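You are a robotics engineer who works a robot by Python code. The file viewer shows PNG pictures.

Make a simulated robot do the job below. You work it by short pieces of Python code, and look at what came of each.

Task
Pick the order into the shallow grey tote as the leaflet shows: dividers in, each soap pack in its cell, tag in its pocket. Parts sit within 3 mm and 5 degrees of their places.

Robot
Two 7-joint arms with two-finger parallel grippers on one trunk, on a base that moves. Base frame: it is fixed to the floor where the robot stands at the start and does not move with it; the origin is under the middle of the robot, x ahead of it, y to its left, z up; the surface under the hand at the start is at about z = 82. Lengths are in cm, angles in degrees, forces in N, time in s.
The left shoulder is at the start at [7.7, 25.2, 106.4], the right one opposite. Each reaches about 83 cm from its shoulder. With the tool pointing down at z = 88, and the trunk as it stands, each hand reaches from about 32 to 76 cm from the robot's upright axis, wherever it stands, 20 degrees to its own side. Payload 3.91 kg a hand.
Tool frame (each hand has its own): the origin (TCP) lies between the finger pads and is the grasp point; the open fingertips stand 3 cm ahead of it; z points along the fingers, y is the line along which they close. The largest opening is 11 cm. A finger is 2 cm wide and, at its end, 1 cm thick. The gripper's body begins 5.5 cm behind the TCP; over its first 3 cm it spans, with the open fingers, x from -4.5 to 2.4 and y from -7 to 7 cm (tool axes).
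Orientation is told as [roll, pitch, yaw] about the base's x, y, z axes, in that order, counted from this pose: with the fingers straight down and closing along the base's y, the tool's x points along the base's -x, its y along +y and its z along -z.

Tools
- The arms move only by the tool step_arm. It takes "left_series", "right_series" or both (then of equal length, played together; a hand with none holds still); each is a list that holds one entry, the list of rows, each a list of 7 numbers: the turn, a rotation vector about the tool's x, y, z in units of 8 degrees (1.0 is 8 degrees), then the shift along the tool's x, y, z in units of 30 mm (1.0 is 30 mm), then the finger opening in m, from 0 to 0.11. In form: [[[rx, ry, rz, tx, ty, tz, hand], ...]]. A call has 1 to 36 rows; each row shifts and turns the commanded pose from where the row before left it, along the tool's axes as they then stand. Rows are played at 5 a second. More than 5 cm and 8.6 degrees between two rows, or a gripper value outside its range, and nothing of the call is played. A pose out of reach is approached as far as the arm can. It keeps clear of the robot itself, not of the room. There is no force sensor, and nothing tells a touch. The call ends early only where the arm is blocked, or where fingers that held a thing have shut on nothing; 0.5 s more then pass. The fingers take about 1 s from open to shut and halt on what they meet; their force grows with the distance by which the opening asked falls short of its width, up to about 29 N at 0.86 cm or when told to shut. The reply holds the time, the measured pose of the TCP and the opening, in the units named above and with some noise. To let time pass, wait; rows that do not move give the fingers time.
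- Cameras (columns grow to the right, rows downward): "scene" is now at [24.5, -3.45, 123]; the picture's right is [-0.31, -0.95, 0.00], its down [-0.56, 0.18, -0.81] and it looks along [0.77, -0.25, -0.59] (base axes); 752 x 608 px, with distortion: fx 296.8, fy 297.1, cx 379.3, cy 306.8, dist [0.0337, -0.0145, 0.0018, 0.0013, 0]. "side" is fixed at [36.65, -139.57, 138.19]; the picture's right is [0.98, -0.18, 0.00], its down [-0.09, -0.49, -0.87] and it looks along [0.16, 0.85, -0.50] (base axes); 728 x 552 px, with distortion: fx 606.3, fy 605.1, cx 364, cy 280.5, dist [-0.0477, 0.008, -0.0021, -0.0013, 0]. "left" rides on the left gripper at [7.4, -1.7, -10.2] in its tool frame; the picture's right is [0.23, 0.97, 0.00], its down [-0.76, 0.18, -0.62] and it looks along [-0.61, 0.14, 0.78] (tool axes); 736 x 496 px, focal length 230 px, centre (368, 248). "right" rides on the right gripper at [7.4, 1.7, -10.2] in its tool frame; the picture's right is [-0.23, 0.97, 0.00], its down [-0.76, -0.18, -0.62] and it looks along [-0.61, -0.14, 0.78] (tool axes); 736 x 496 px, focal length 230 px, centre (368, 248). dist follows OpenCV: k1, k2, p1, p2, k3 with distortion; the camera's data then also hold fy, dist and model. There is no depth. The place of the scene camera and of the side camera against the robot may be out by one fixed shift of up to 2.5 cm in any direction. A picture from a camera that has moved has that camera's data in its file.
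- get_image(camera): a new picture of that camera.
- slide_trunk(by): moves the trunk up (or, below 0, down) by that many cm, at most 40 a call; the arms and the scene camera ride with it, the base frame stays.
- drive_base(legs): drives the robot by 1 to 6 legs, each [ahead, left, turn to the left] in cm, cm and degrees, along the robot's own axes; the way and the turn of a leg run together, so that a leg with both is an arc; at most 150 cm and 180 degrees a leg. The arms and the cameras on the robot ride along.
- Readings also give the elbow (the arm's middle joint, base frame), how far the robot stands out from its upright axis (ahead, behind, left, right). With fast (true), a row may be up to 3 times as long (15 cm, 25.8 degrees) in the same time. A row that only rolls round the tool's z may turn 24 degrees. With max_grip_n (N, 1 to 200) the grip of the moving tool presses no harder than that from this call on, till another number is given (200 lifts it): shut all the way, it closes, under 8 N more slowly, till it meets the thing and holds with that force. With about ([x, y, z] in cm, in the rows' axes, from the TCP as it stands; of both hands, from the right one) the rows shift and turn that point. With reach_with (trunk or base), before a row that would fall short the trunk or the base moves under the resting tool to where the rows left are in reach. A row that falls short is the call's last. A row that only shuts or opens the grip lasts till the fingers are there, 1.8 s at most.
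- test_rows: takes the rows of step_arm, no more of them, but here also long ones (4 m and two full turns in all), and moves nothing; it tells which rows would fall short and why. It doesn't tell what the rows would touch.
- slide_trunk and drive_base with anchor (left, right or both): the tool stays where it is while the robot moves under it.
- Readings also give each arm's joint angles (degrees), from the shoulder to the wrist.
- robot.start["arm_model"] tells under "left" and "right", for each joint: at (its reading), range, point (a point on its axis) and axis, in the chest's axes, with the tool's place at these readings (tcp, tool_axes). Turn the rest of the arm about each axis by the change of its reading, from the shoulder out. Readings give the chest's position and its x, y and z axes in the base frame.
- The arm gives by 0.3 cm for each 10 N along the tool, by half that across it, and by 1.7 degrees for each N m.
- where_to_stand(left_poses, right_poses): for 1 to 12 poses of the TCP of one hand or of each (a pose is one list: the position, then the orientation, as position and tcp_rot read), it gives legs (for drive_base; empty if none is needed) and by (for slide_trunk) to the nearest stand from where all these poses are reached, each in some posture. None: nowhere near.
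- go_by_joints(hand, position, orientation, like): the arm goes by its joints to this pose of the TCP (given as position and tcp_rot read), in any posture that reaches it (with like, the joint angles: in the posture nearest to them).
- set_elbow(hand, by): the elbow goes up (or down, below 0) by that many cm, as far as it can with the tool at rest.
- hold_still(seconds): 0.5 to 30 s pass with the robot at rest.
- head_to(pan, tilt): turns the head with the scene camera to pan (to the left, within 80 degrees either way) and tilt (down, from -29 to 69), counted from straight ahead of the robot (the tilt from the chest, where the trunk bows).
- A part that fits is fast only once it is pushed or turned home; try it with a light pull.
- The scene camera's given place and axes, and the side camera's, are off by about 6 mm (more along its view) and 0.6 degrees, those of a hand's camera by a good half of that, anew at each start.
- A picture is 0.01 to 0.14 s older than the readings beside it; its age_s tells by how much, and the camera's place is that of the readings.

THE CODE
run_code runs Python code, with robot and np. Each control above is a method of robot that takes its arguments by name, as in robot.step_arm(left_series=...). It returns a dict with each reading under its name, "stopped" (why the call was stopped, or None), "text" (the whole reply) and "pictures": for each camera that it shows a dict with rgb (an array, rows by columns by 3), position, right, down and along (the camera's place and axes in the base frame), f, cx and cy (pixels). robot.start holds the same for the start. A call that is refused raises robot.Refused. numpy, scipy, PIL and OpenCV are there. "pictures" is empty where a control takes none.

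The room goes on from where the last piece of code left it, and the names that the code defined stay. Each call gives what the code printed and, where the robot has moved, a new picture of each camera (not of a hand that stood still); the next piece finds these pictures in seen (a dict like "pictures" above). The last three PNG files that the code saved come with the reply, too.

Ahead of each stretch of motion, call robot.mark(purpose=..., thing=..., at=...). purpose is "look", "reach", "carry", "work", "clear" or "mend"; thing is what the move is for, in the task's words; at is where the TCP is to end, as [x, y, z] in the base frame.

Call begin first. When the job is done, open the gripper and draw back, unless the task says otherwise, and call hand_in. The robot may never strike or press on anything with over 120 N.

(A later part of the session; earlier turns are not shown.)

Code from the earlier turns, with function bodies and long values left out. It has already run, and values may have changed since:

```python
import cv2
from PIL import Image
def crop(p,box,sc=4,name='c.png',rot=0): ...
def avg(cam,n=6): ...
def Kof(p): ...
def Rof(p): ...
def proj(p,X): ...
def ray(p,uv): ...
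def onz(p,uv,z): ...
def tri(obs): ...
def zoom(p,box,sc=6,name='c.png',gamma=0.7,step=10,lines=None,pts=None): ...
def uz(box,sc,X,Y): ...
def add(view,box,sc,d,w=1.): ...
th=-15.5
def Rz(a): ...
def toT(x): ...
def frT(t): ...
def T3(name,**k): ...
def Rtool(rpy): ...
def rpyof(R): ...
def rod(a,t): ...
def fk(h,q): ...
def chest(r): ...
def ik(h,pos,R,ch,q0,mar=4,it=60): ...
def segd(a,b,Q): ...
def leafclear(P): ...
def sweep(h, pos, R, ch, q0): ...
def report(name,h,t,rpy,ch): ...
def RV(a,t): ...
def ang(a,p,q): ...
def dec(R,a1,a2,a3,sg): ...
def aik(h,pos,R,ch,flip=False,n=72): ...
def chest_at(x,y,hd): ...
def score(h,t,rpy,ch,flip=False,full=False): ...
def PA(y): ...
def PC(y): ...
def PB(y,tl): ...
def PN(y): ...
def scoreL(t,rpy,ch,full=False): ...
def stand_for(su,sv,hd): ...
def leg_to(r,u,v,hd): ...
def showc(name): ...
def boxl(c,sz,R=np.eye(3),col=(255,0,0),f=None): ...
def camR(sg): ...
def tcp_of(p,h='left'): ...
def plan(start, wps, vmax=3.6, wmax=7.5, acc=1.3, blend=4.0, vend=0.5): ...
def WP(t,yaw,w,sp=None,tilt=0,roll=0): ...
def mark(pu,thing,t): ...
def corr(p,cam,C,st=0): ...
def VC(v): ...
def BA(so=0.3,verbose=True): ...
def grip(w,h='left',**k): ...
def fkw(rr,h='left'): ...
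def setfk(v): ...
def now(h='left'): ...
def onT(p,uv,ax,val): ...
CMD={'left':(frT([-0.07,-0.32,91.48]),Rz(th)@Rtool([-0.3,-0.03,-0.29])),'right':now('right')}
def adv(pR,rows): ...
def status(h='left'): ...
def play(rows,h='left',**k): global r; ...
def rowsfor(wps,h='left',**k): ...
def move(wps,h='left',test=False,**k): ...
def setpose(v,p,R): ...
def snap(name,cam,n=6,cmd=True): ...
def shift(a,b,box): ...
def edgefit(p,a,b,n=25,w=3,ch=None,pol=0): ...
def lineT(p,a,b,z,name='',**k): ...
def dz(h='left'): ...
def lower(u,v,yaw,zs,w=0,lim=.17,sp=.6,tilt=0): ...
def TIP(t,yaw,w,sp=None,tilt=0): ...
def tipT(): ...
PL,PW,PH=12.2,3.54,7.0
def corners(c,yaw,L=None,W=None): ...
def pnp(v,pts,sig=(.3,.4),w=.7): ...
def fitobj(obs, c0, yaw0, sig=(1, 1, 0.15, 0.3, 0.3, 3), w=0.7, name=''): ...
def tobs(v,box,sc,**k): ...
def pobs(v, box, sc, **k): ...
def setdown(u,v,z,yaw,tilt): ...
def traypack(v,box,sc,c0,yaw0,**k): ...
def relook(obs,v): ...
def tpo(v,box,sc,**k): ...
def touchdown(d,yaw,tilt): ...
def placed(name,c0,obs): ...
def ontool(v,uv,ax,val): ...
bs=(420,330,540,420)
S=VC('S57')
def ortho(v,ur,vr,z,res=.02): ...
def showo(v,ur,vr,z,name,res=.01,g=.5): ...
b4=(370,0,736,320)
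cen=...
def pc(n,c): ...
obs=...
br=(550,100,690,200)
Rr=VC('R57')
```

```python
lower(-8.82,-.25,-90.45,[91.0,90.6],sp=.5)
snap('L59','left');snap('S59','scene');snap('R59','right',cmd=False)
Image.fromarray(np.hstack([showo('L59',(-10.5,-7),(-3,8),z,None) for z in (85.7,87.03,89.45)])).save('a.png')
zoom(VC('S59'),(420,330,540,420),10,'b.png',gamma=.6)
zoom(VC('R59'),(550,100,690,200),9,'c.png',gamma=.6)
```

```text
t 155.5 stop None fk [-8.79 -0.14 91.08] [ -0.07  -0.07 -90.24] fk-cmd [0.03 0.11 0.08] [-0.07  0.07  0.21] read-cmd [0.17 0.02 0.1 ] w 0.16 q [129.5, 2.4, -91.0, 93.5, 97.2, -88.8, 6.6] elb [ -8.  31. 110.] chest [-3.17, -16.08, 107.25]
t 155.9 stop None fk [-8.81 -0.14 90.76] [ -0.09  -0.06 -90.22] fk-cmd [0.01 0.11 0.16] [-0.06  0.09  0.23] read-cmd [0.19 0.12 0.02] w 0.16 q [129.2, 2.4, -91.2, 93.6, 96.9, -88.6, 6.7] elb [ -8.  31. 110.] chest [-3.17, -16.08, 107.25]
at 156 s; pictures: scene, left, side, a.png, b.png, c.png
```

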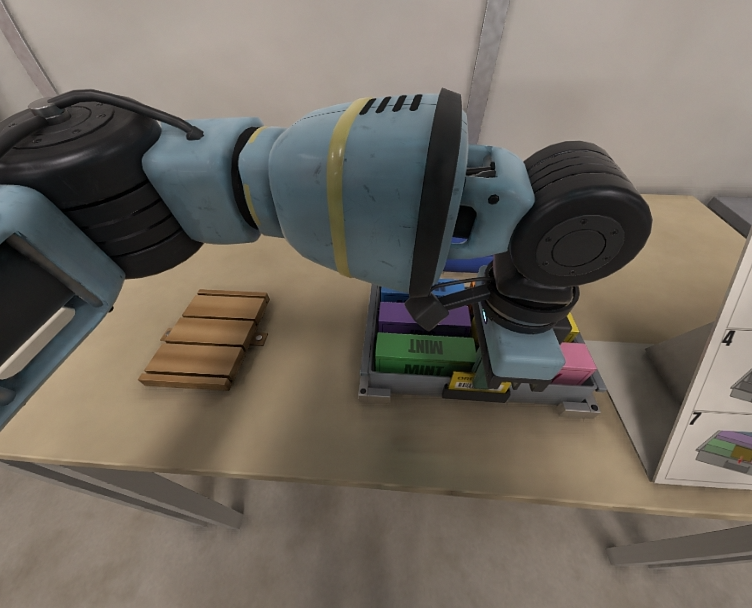

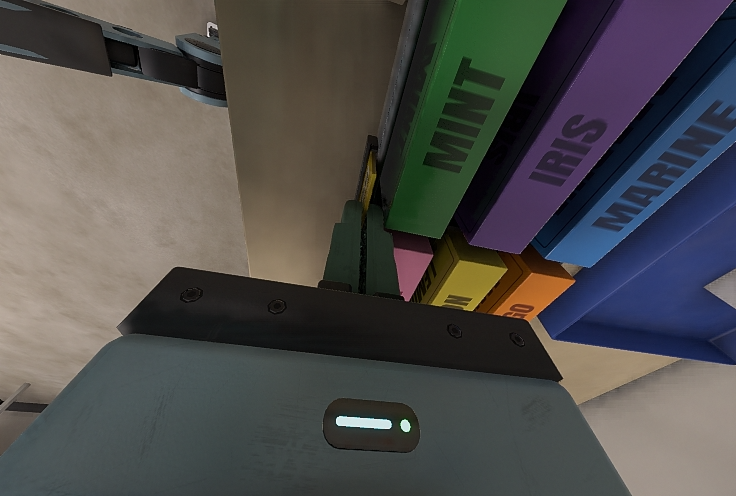

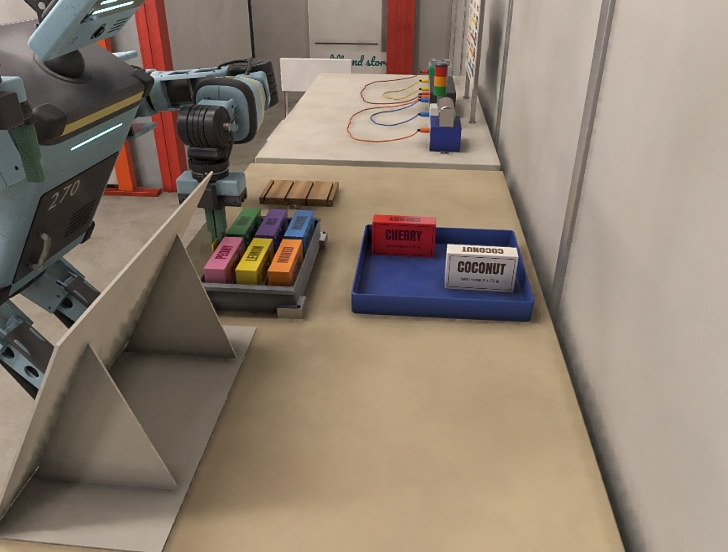

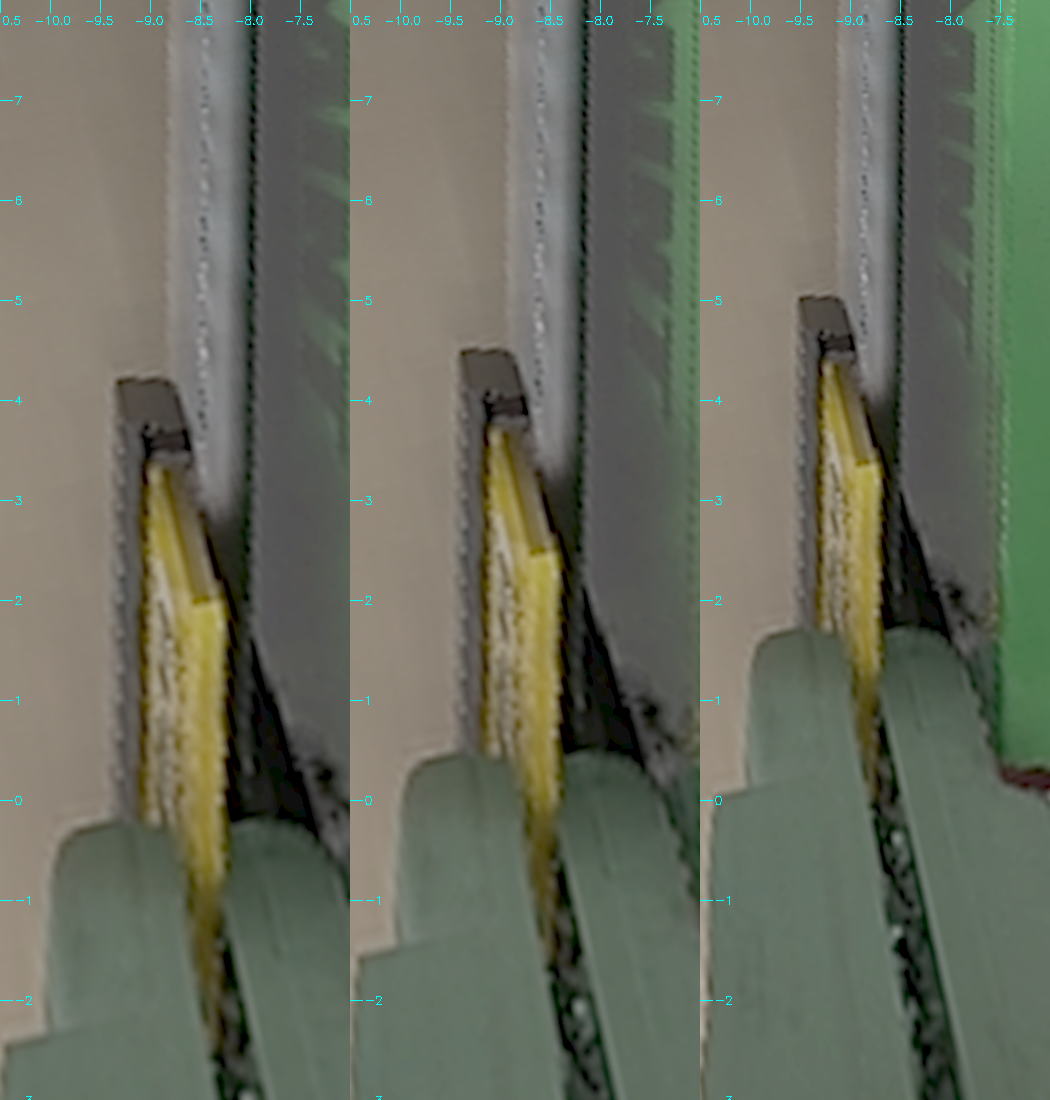

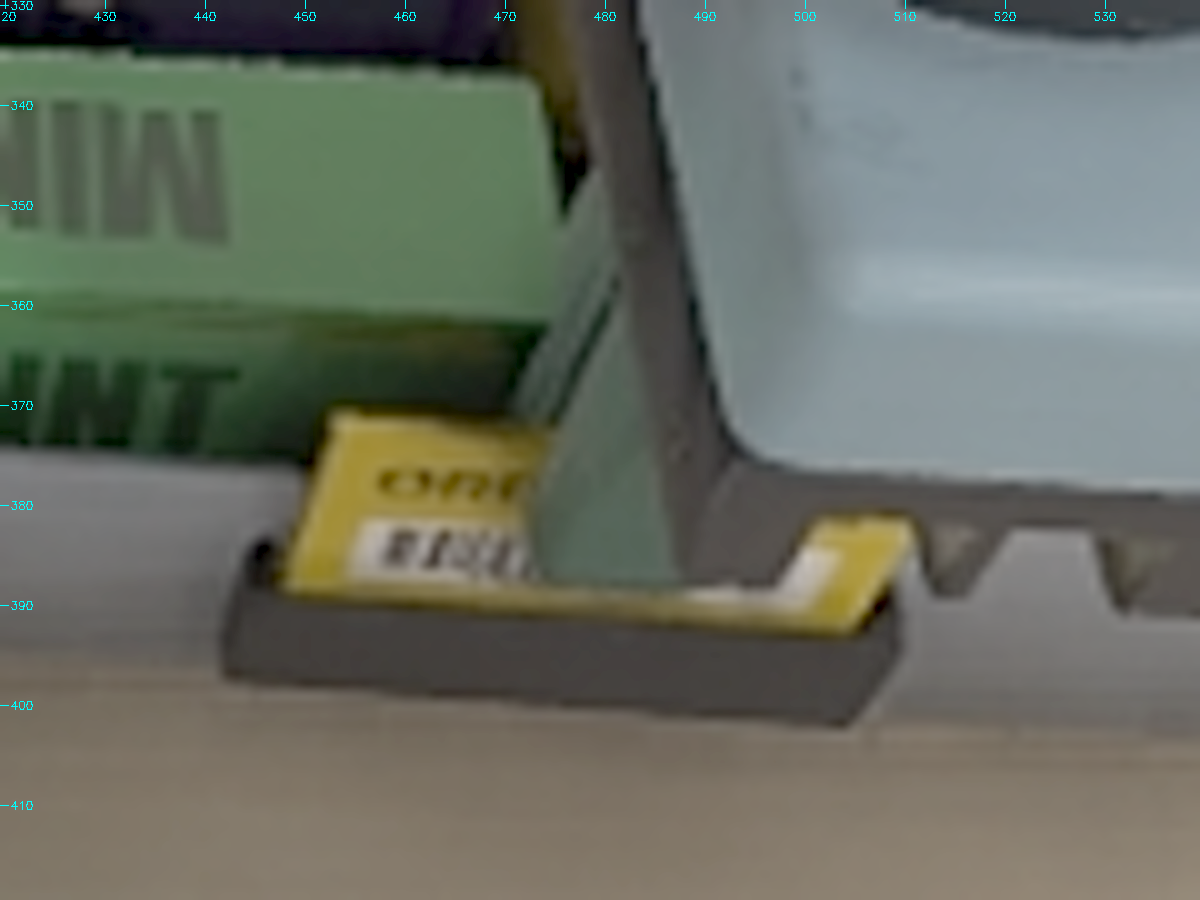

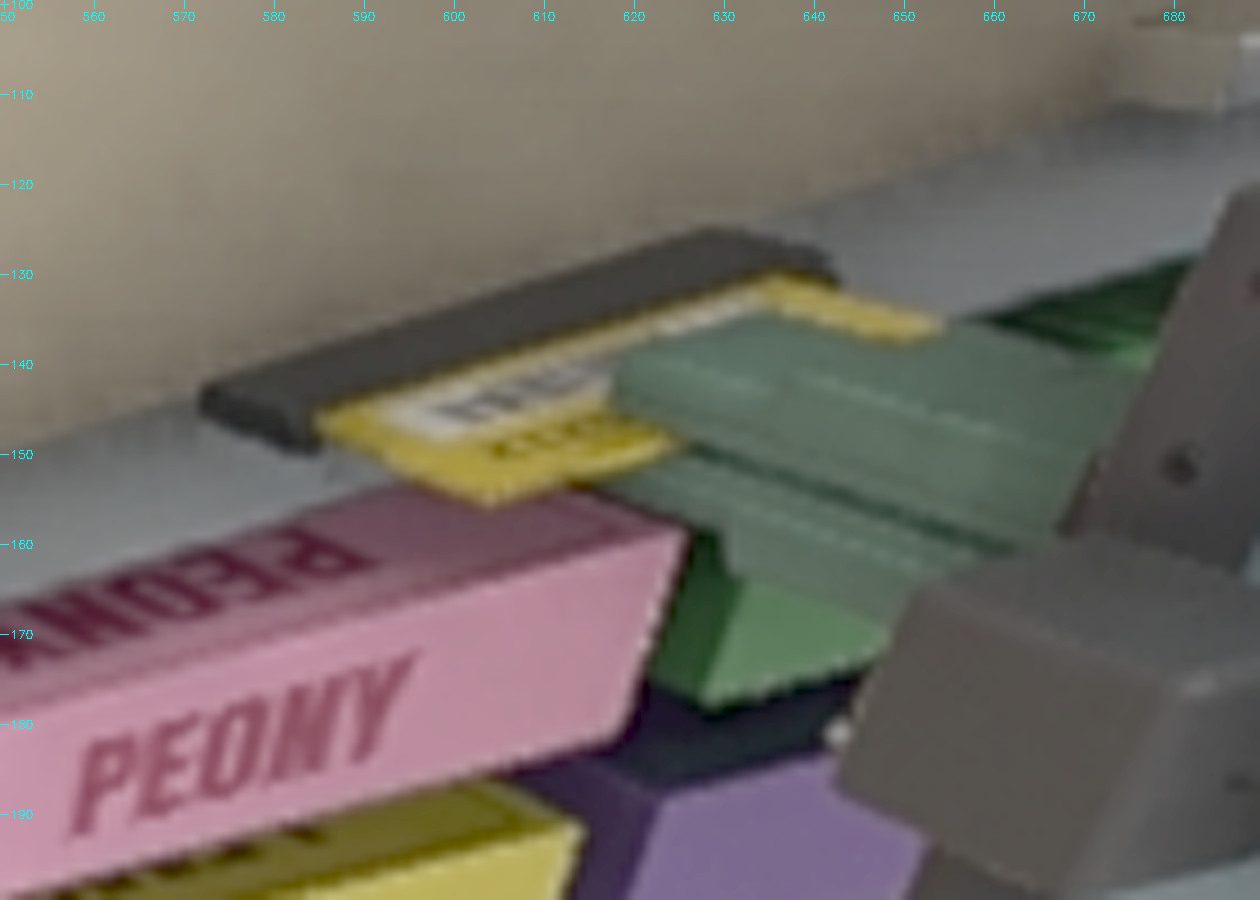

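```python
mark('work','tag',[-8.82,-.25,90.6])
lower(-8.82,-.25,-90.45,[90.28],sp=.3)
snap('L60','left');snap('S60','scene');snap('R60','right',cmd=False)
zoom(VC('S60'),(420,330,540,420),10,'b.png',gamma=.6)
print(shift('S59','S60',(450,368,470,386)),shift('S59','S60',(440,390,512,405)),shift('L59','L60',(362,160,380,195)))
```

```text
t 156.7 stop None fk [-8.8  -0.16 90.71] [  0.17  -0.01 -90.26] fk-cmd [0.02 0.09 0.43] [-0.01 -0.17  0.19] read-cmd [0.2  0.09 0.34] w 0.16 q [127.8, 2.3, -92.0, 93.5, 95.8, -87.9, 6.6] elb [ -8.  31. 110.] chest [-3.34, -16.02, 108.14]
resistance at 90.28
[-1.21  0.99  0.98] [-1.6   0.64  0.97] [-0.05  0.35  0.98]
at 157 s; pictures: scene, side, b.png
```

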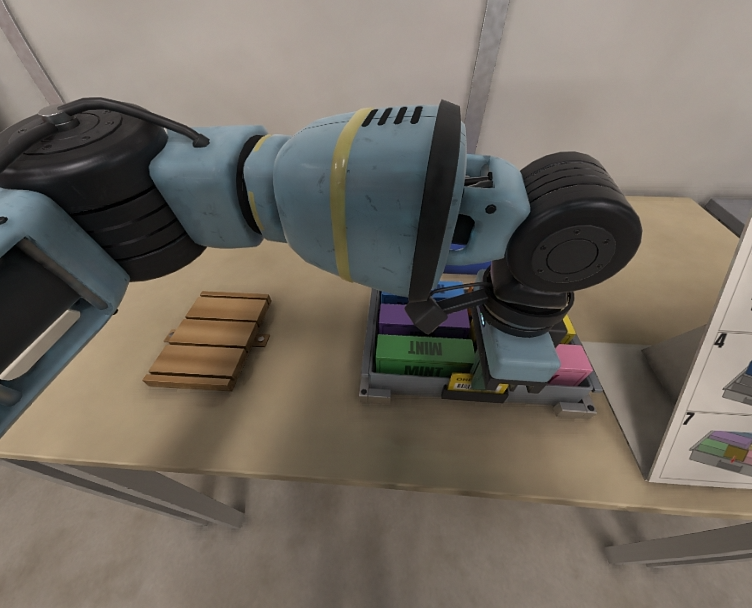

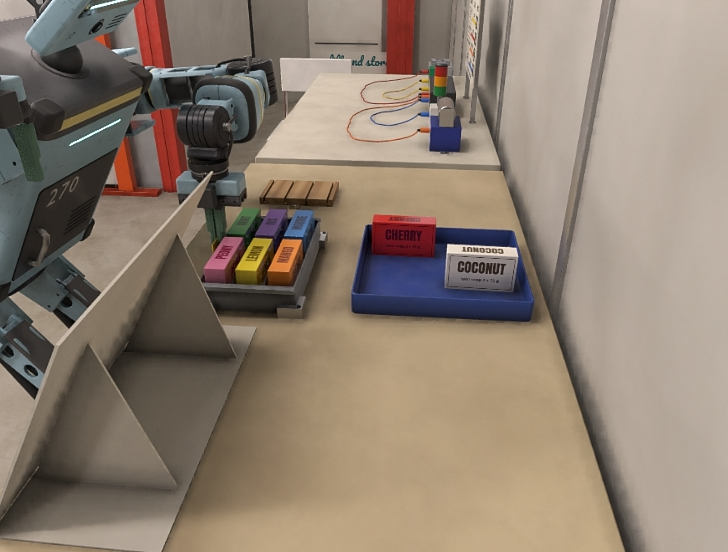

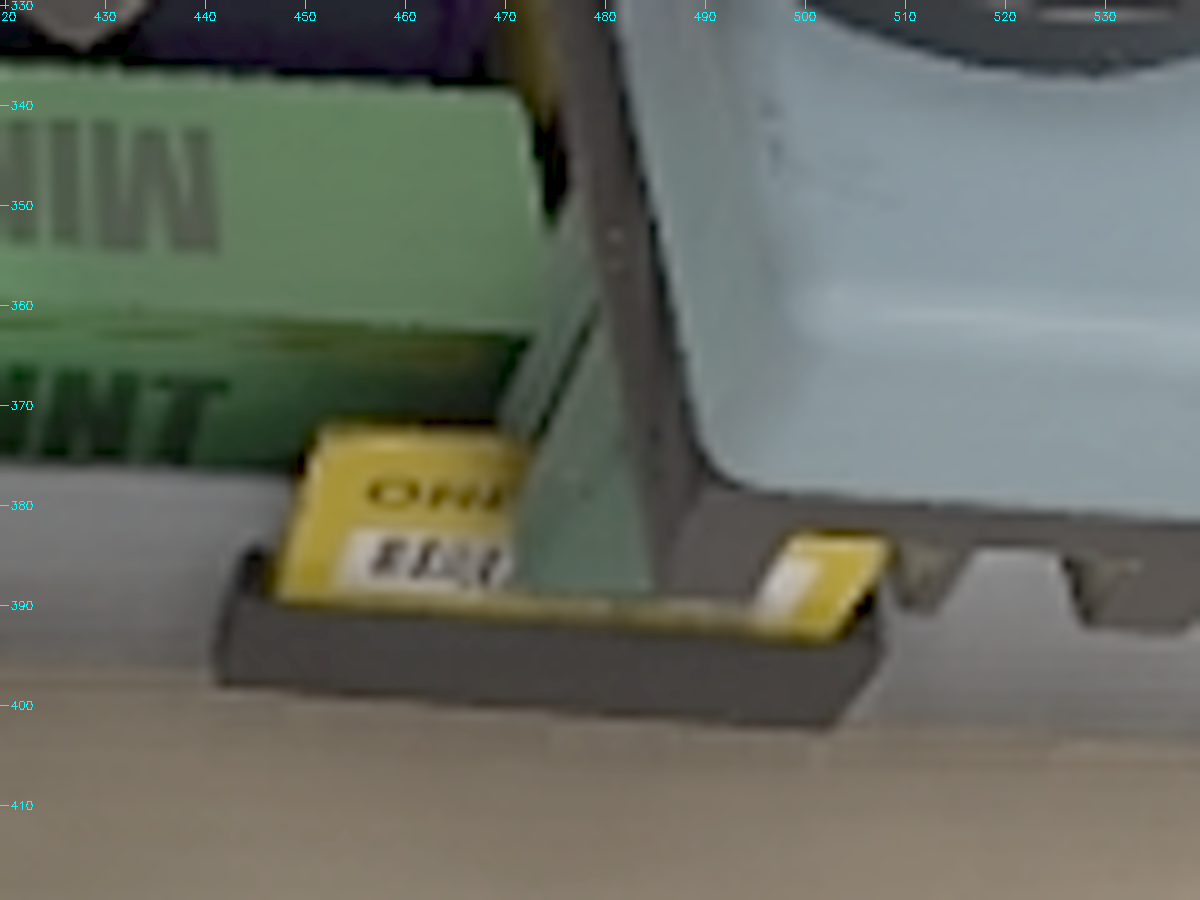

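```python
mark('clear','tag',[-14,8,106])
rows=rowsfor([WP([-8.86,-.25,90.6],-90.45,0,.4)])
print(np.round(rows,3))
dl=CMD['left'][1].T@(Rz(th)@np.array([-.12,0,0]))/3
play(rows+[[0,0,0,*[float(a) for a in dl],.0065],[0,0,0,0,0,0,.0065]])
snap('L61','left');snap('S61','scene')
Image.fromarray(np.hstack([showo(v,(-11,-6),(-3,8),89.4,None) for v in ('L59','L61')])).save('a.png')
zoom(VC('S61'),(420,330,540,420),10,'b.png',gamma=.6)
```

```text
[[ 0.    0.    0.   -0.   -0.01 -0.11  0.  ]]
t 157.3 stop None fk [-9.12 -0.11 90.62] [  0.13  -0.05 -90.27] fk-cmd [-0.14  0.14  0.02] [-0.05 -0.13  0.18] read-cmd [0.04 0.04 0.13] w 0.71 q [127.7, 2.4, -91.9, 94.2, 95.7, -87.9, 7.2] elb [ -8.  31. 111.] chest [-3.33, -16.02, 108.11]
at 157 s; pictures: scene, left, side, a.png, b.png
```

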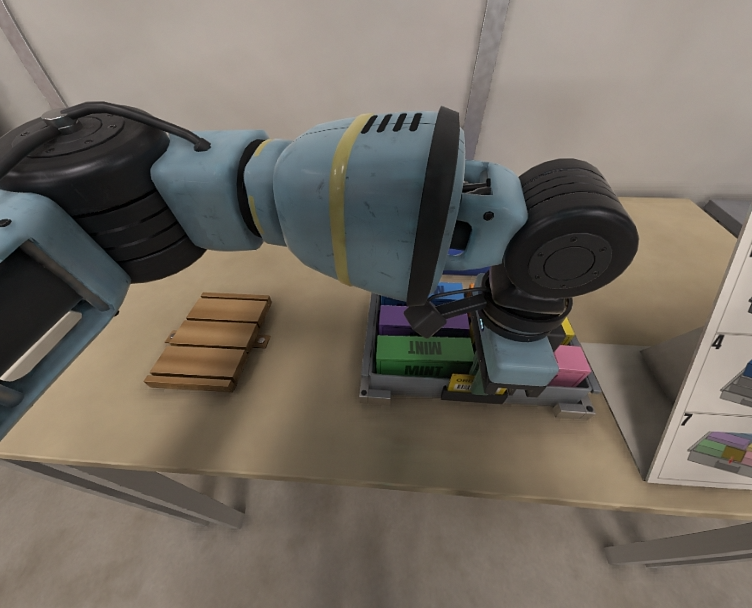

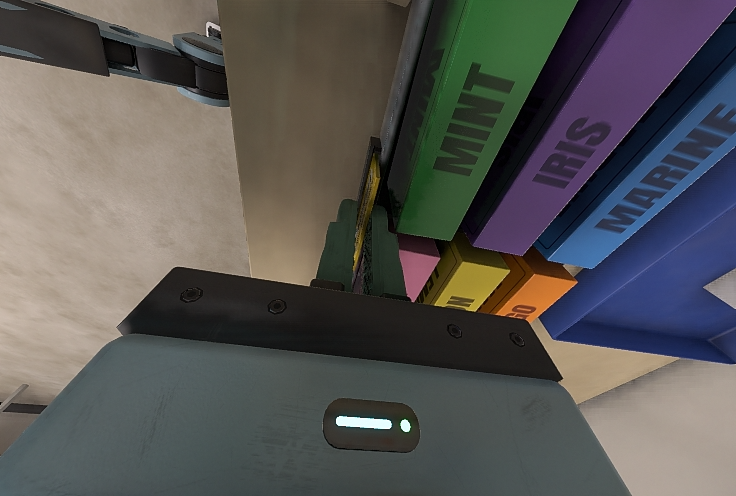

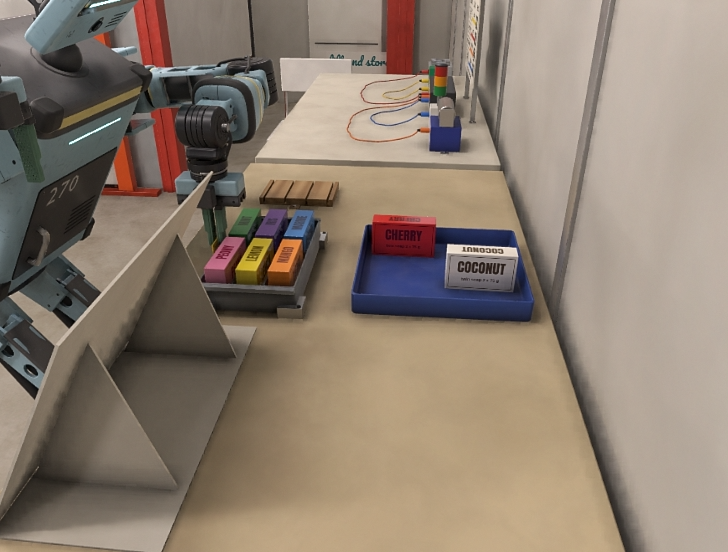

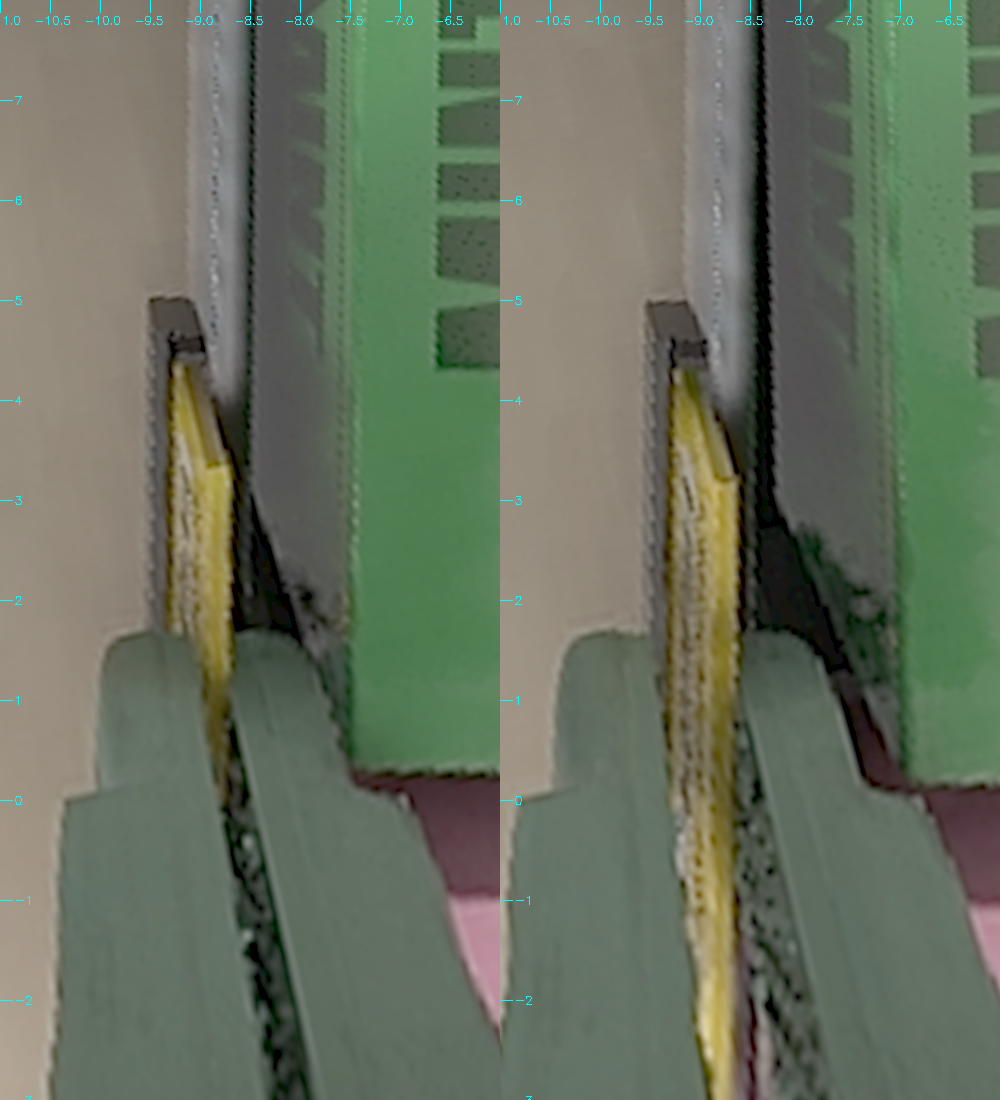

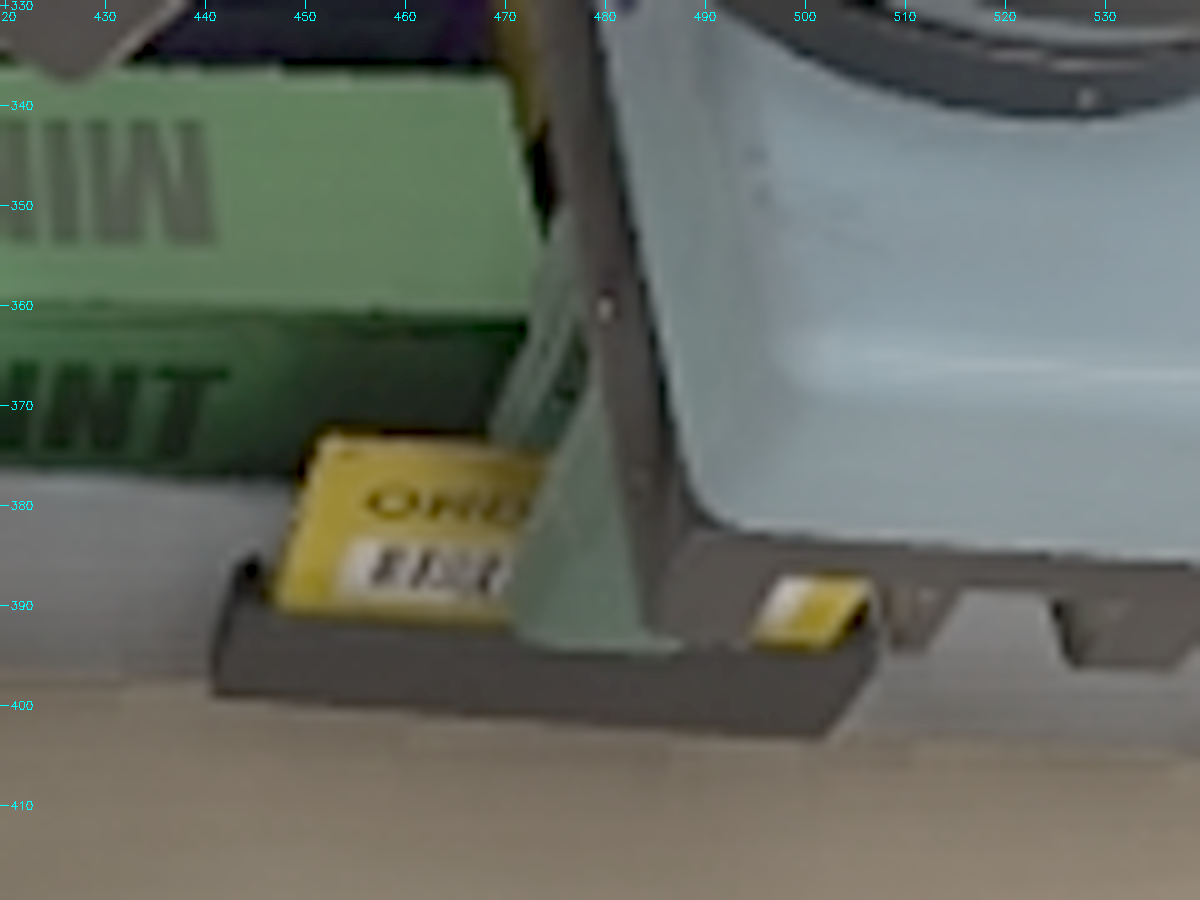

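```python
Image.fromarray(np.hstack([showo(v,(-11,9),(-8,12),89.45,None,res=.027,g=.6) for v in ('L59','L61')])).save('a.png')
snap('D61','side');snap('R61','right',cmd=False)
zoom(VC('D54'),(190,195,340,325),8,'b.png',gamma=.7)
zoom(VC('D61'),(190,195,340,325),8,'c.png',gamma=.7)
for n,b in [('tote',(215,283,305,312)),('lemon',(236,255,266,287)),('mango',(268,245,304,287)),('peony',(203,260,234,285)),('marine',(288,208,316,236)),('mint',(236,207,262,232))]: print(n,shift('D54','D61',b))
```

```text
tote [0.05 0.02 1.  ]
lemon [0.12 0.01 1.  ]
mango [ 0.08 -0.09  1.  ]
peony [ 0.41 -0.03  0.99]
marine [-0.01  0.33  0.96]
mint [0.53 0.54 0.96]
at 157 s; pictures: a.png, b.png, c.png
```

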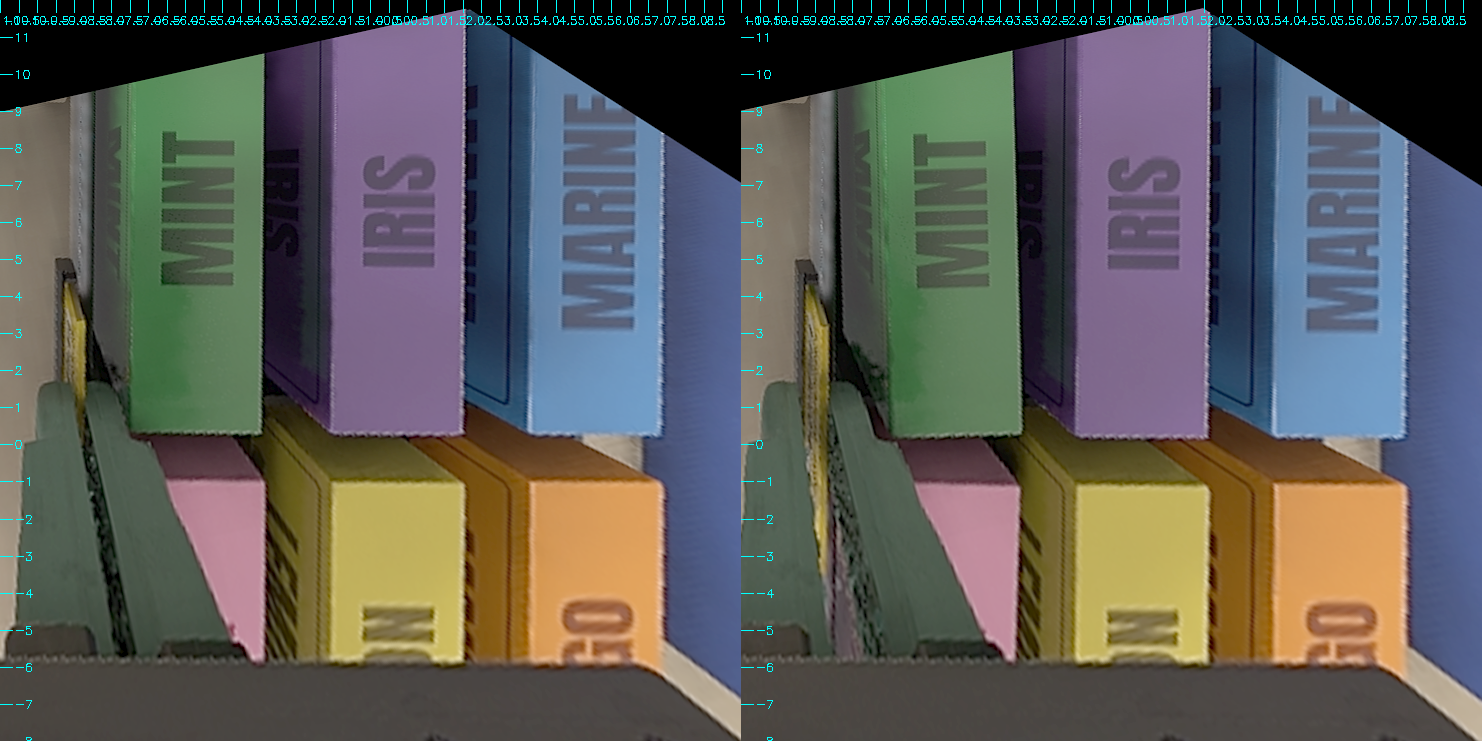

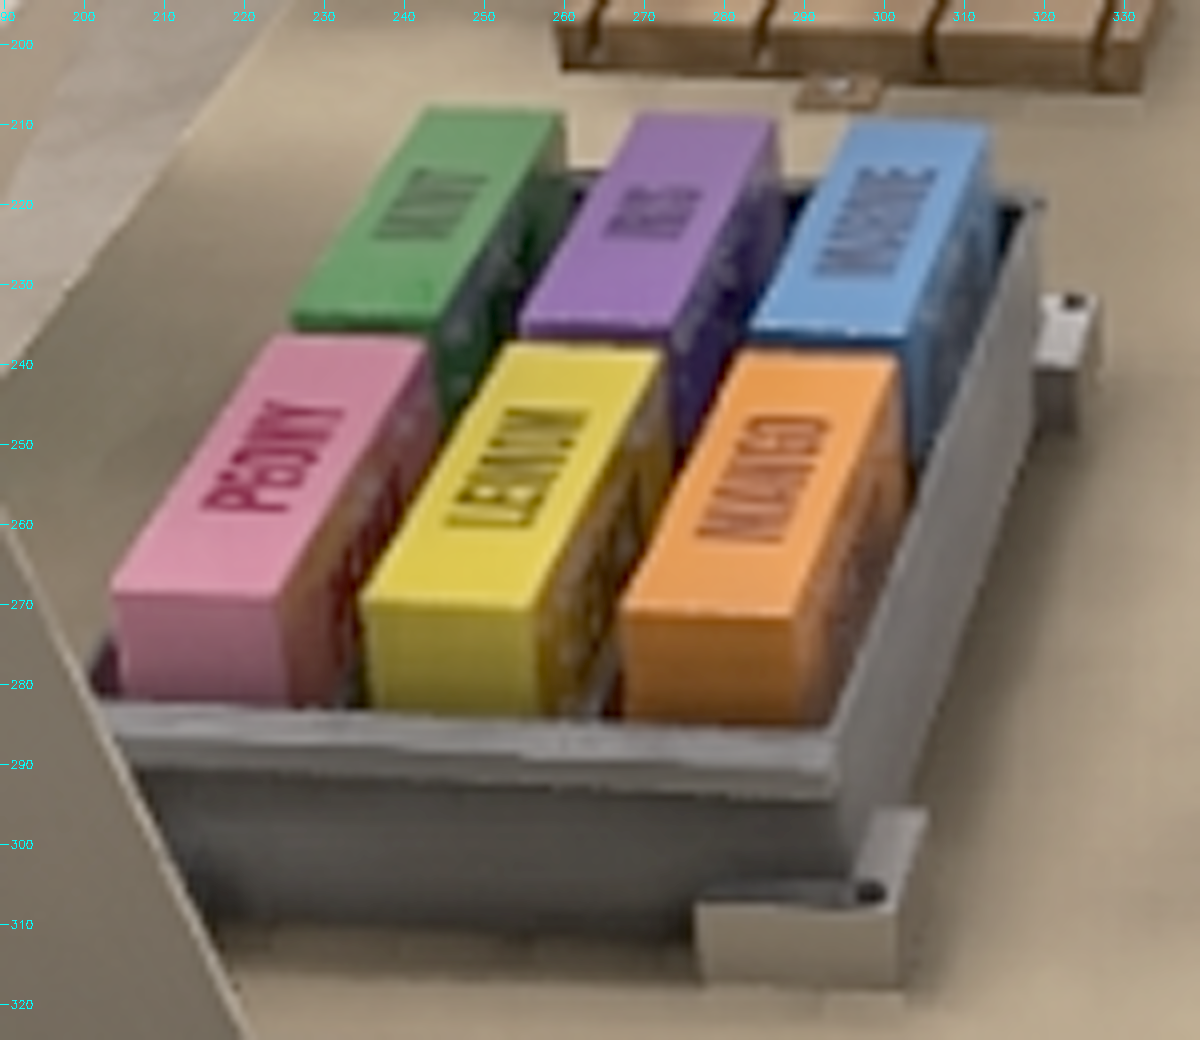

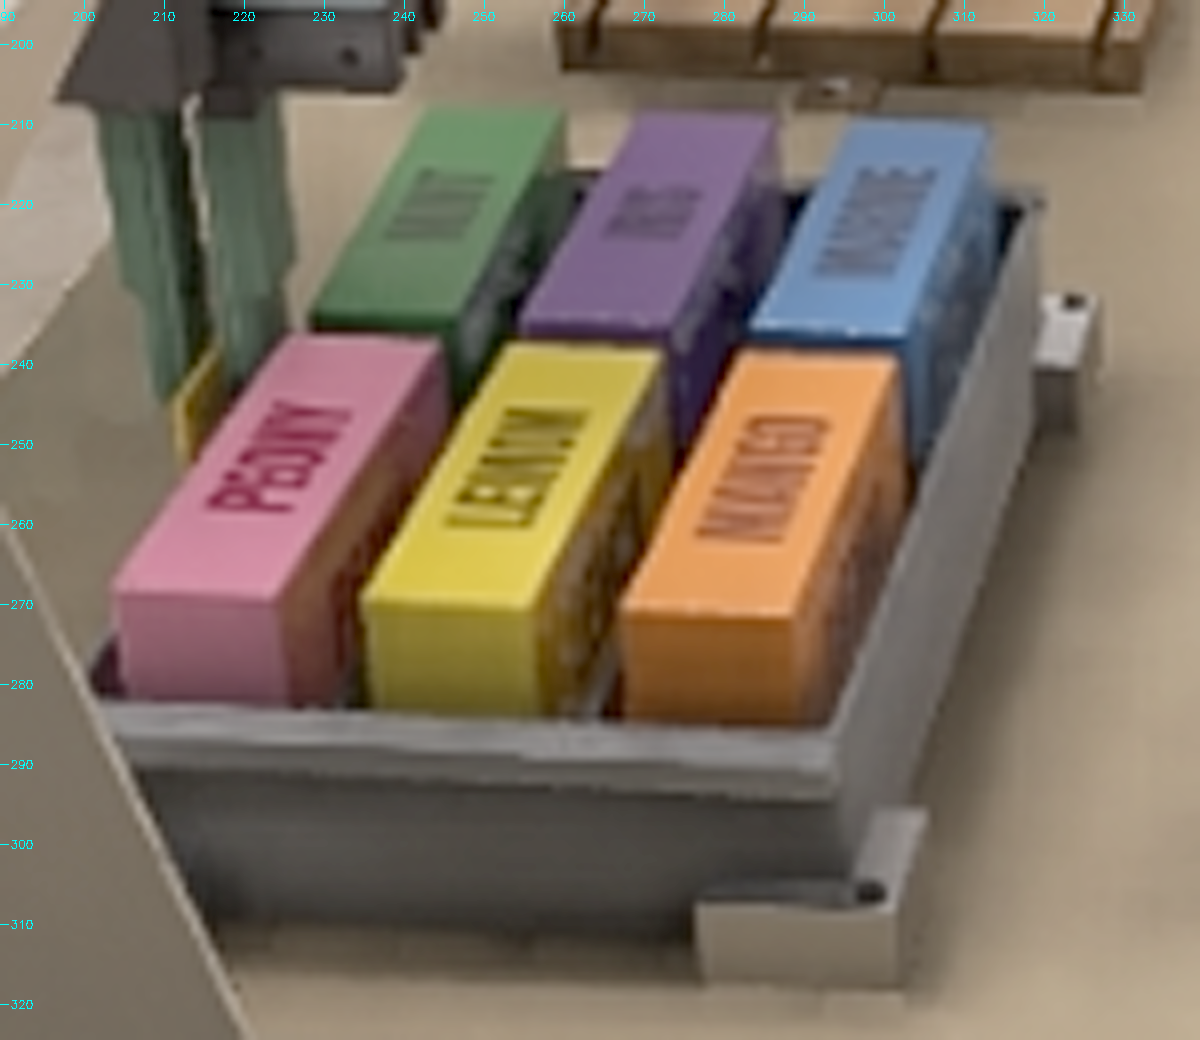

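```python
def profile(v,axis,rng,other,z,res=.01,n=15):
    p=VC(v);s=np.arange(*rng,res);acc=0
    for o_ in np.linspace(*other,n):
        P=np.c_[s,np.full(len(s),o_),np.full(len(s),z)] if axis==0 else np.c_[np.full(len(s),o_),s,np.full(len(s),z)]
        q=proj(p,P@Rz(th).T+frT([0,0,0])).astype(np.float32)
        acc=acc+cv2.remap(p['rgb'].astype(np.float32),q[None,:,0],q[None,:,1],cv2.INTER_LINEAR)[0]
    return s,acc/n
from scipy.ndimage import gaussian_filter1d as gf
def edge(v,axis,c,other,z=89.45,w=.45):
    s,a=profile(v,axis,(c-w,c+w),other,z);g=np.linalg.norm(gf(a,4,axis=0,order=1),axis=1);return round(float(s[g.argmax()]),2)
for v in ('L59','L61'):
    print(v,'mint back',[edge(v,0,-3.7,(a,a+1)) for a in (.6,3,6,8.5)],'iris back',[edge(v,0,1.55,(a,a+1)) for a in (.6,3,6,8.5)],'peony back',[edge(v,0,-3.65,(a,a+1)) for a in (-2.2,-5.5)],'lemon back',[edge(v,0,1.55,(a,a+1)) for a in (-2.2,-5.5)])
    print('   ends mint',edge(v,1,.25,(-6.3,-4.5)),'iris',edge(v,1,.25,(-1,1)),'peony',edge(v,1,-1,(-5.8,-4.5)),'lemon',edge(v,1,-1,(-1,1)))
def rot(im): return np.ascontiguousarray(np.rot90(im))
Image.fromarray(rot(showo('S56',(-11,10),(-16,16),87.03,None,res=.022,g=.6))).save('a.png')
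Image.fromarray(rot(showo('S56',(-11,10),(-16,16),89.45,None,res=.022,g=.6))).save('b.png')
```

```text
L59 mint back [-3.95, -3.93, -3.91, -3.89] iris back [1.5, 1.51, 1.53, 1.55] peony back [-3.86, -3.88] lemon back [1.53, 1.5]
   ends mint 0.31 iris 0.26 peony -0.97 lemon -1.02
L61 mint back [-3.44, -3.5, -3.57, -3.64] iris back [1.6, 1.61, 1.64, 1.65] peony back [-3.5, -3.59] lemon back [1.63, 1.59]
   ends mint 0.23 iris 0.19 peony -1.06 lemon -1.09
at 157 s; pictures: a.png, b.png
```

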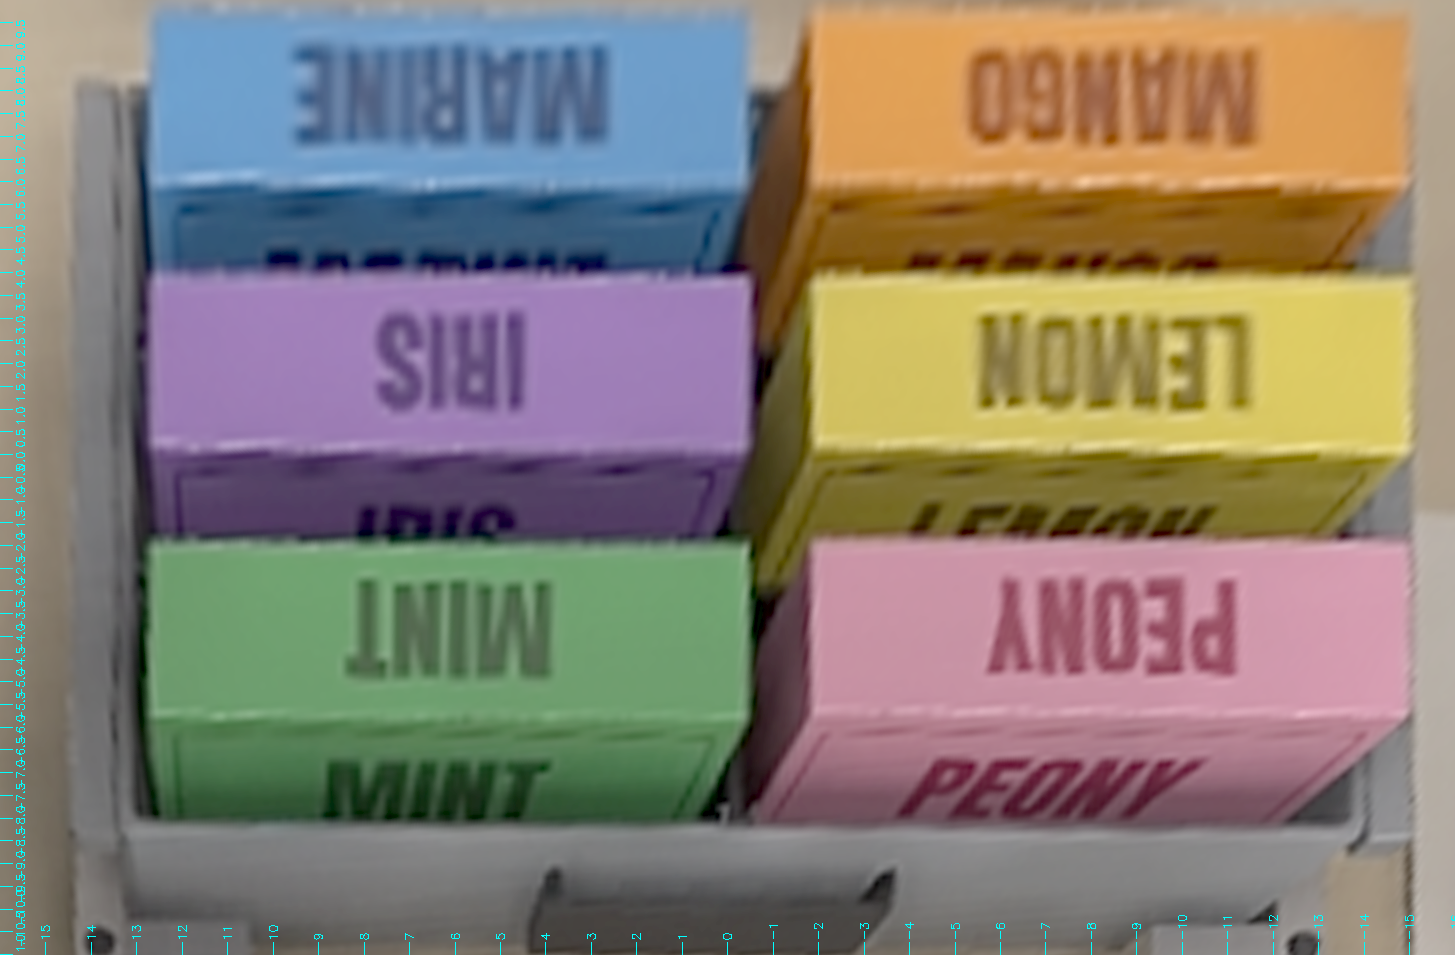

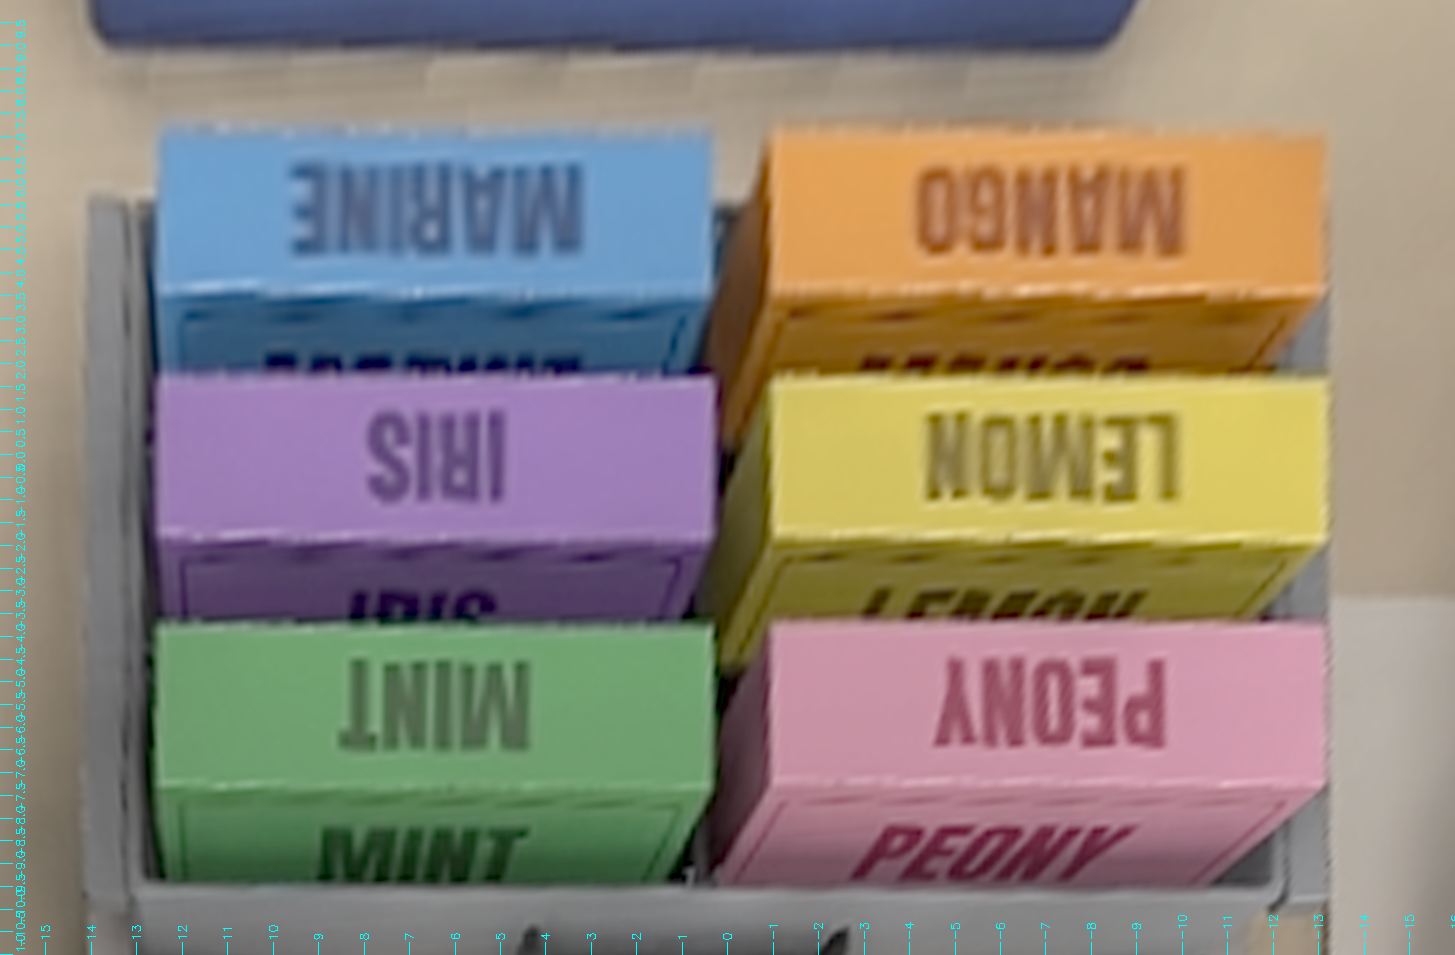

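```python
t=toT(CMD['left'][0]);print(t)
mark('mend','MINT soap pack',[-5.5,6.4,90.5])
move([WP([t[0],t[1],92.8],-90.45,.65,1.0),WP([t[0],t[1],94.8],-90.45,.65,1.6),WP([-7.9,1.8,94.8],-90,.65,1.8),WP([-5.47,6.4,94.8],-89,4.3,1.8),WP([-5.47,6.4,93.1],-89,4.3,1.0)],blend=[.05,1,.05,.8],vend=.4)
snap('L62','left');snap('S62','scene');snap('D62','side')
Image.fromarray(showo('L62',(-11,9),(-8,16),89.45,None,res=.022,g=.6)).save('a.png')
def rel(v,vs,side):
    print(v,'front pack back edge',[edge(v,0,-3.7,(a-.4,a+.4)) for a in vs],'front edge',[edge(v,0,-7.3,(a-.4,a+.4),w=.35) for a in vs],'mid pack back',[edge(v,0,1.55,(a-.4,a+.4)) for a in vs])
rel('L62',(1.2,3.5,6.4,9,11.5),1)
```

```text
[-8.98 -0.25 90.6 ]
t 159.9 stop None fk [-5.46  6.5  93.07] [  0.13   0.37 -89.22] fk-cmd [ 0.01  0.1  -0.03] [ 0.37 -0.13 -0.22] read-cmd [0.03 0.28 0.09] w 4.38 q [128.2, 13.4, -88.9, 98.6, 96.5, -92.0, 2.0] elb [ -7.  37. 111.] chest [-3.33, -16.03, 108.12]
L62 front pack back edge [-3.53, -3.59, -3.69, -3.78, -3.87] front edge [-7.15, -7.23, -7.33, -7.39, -7.48] mid pack back [1.37, 1.51, 1.51, 1.5, 1.49]
at 160 s; pictures: scene, left, side, a.png
```

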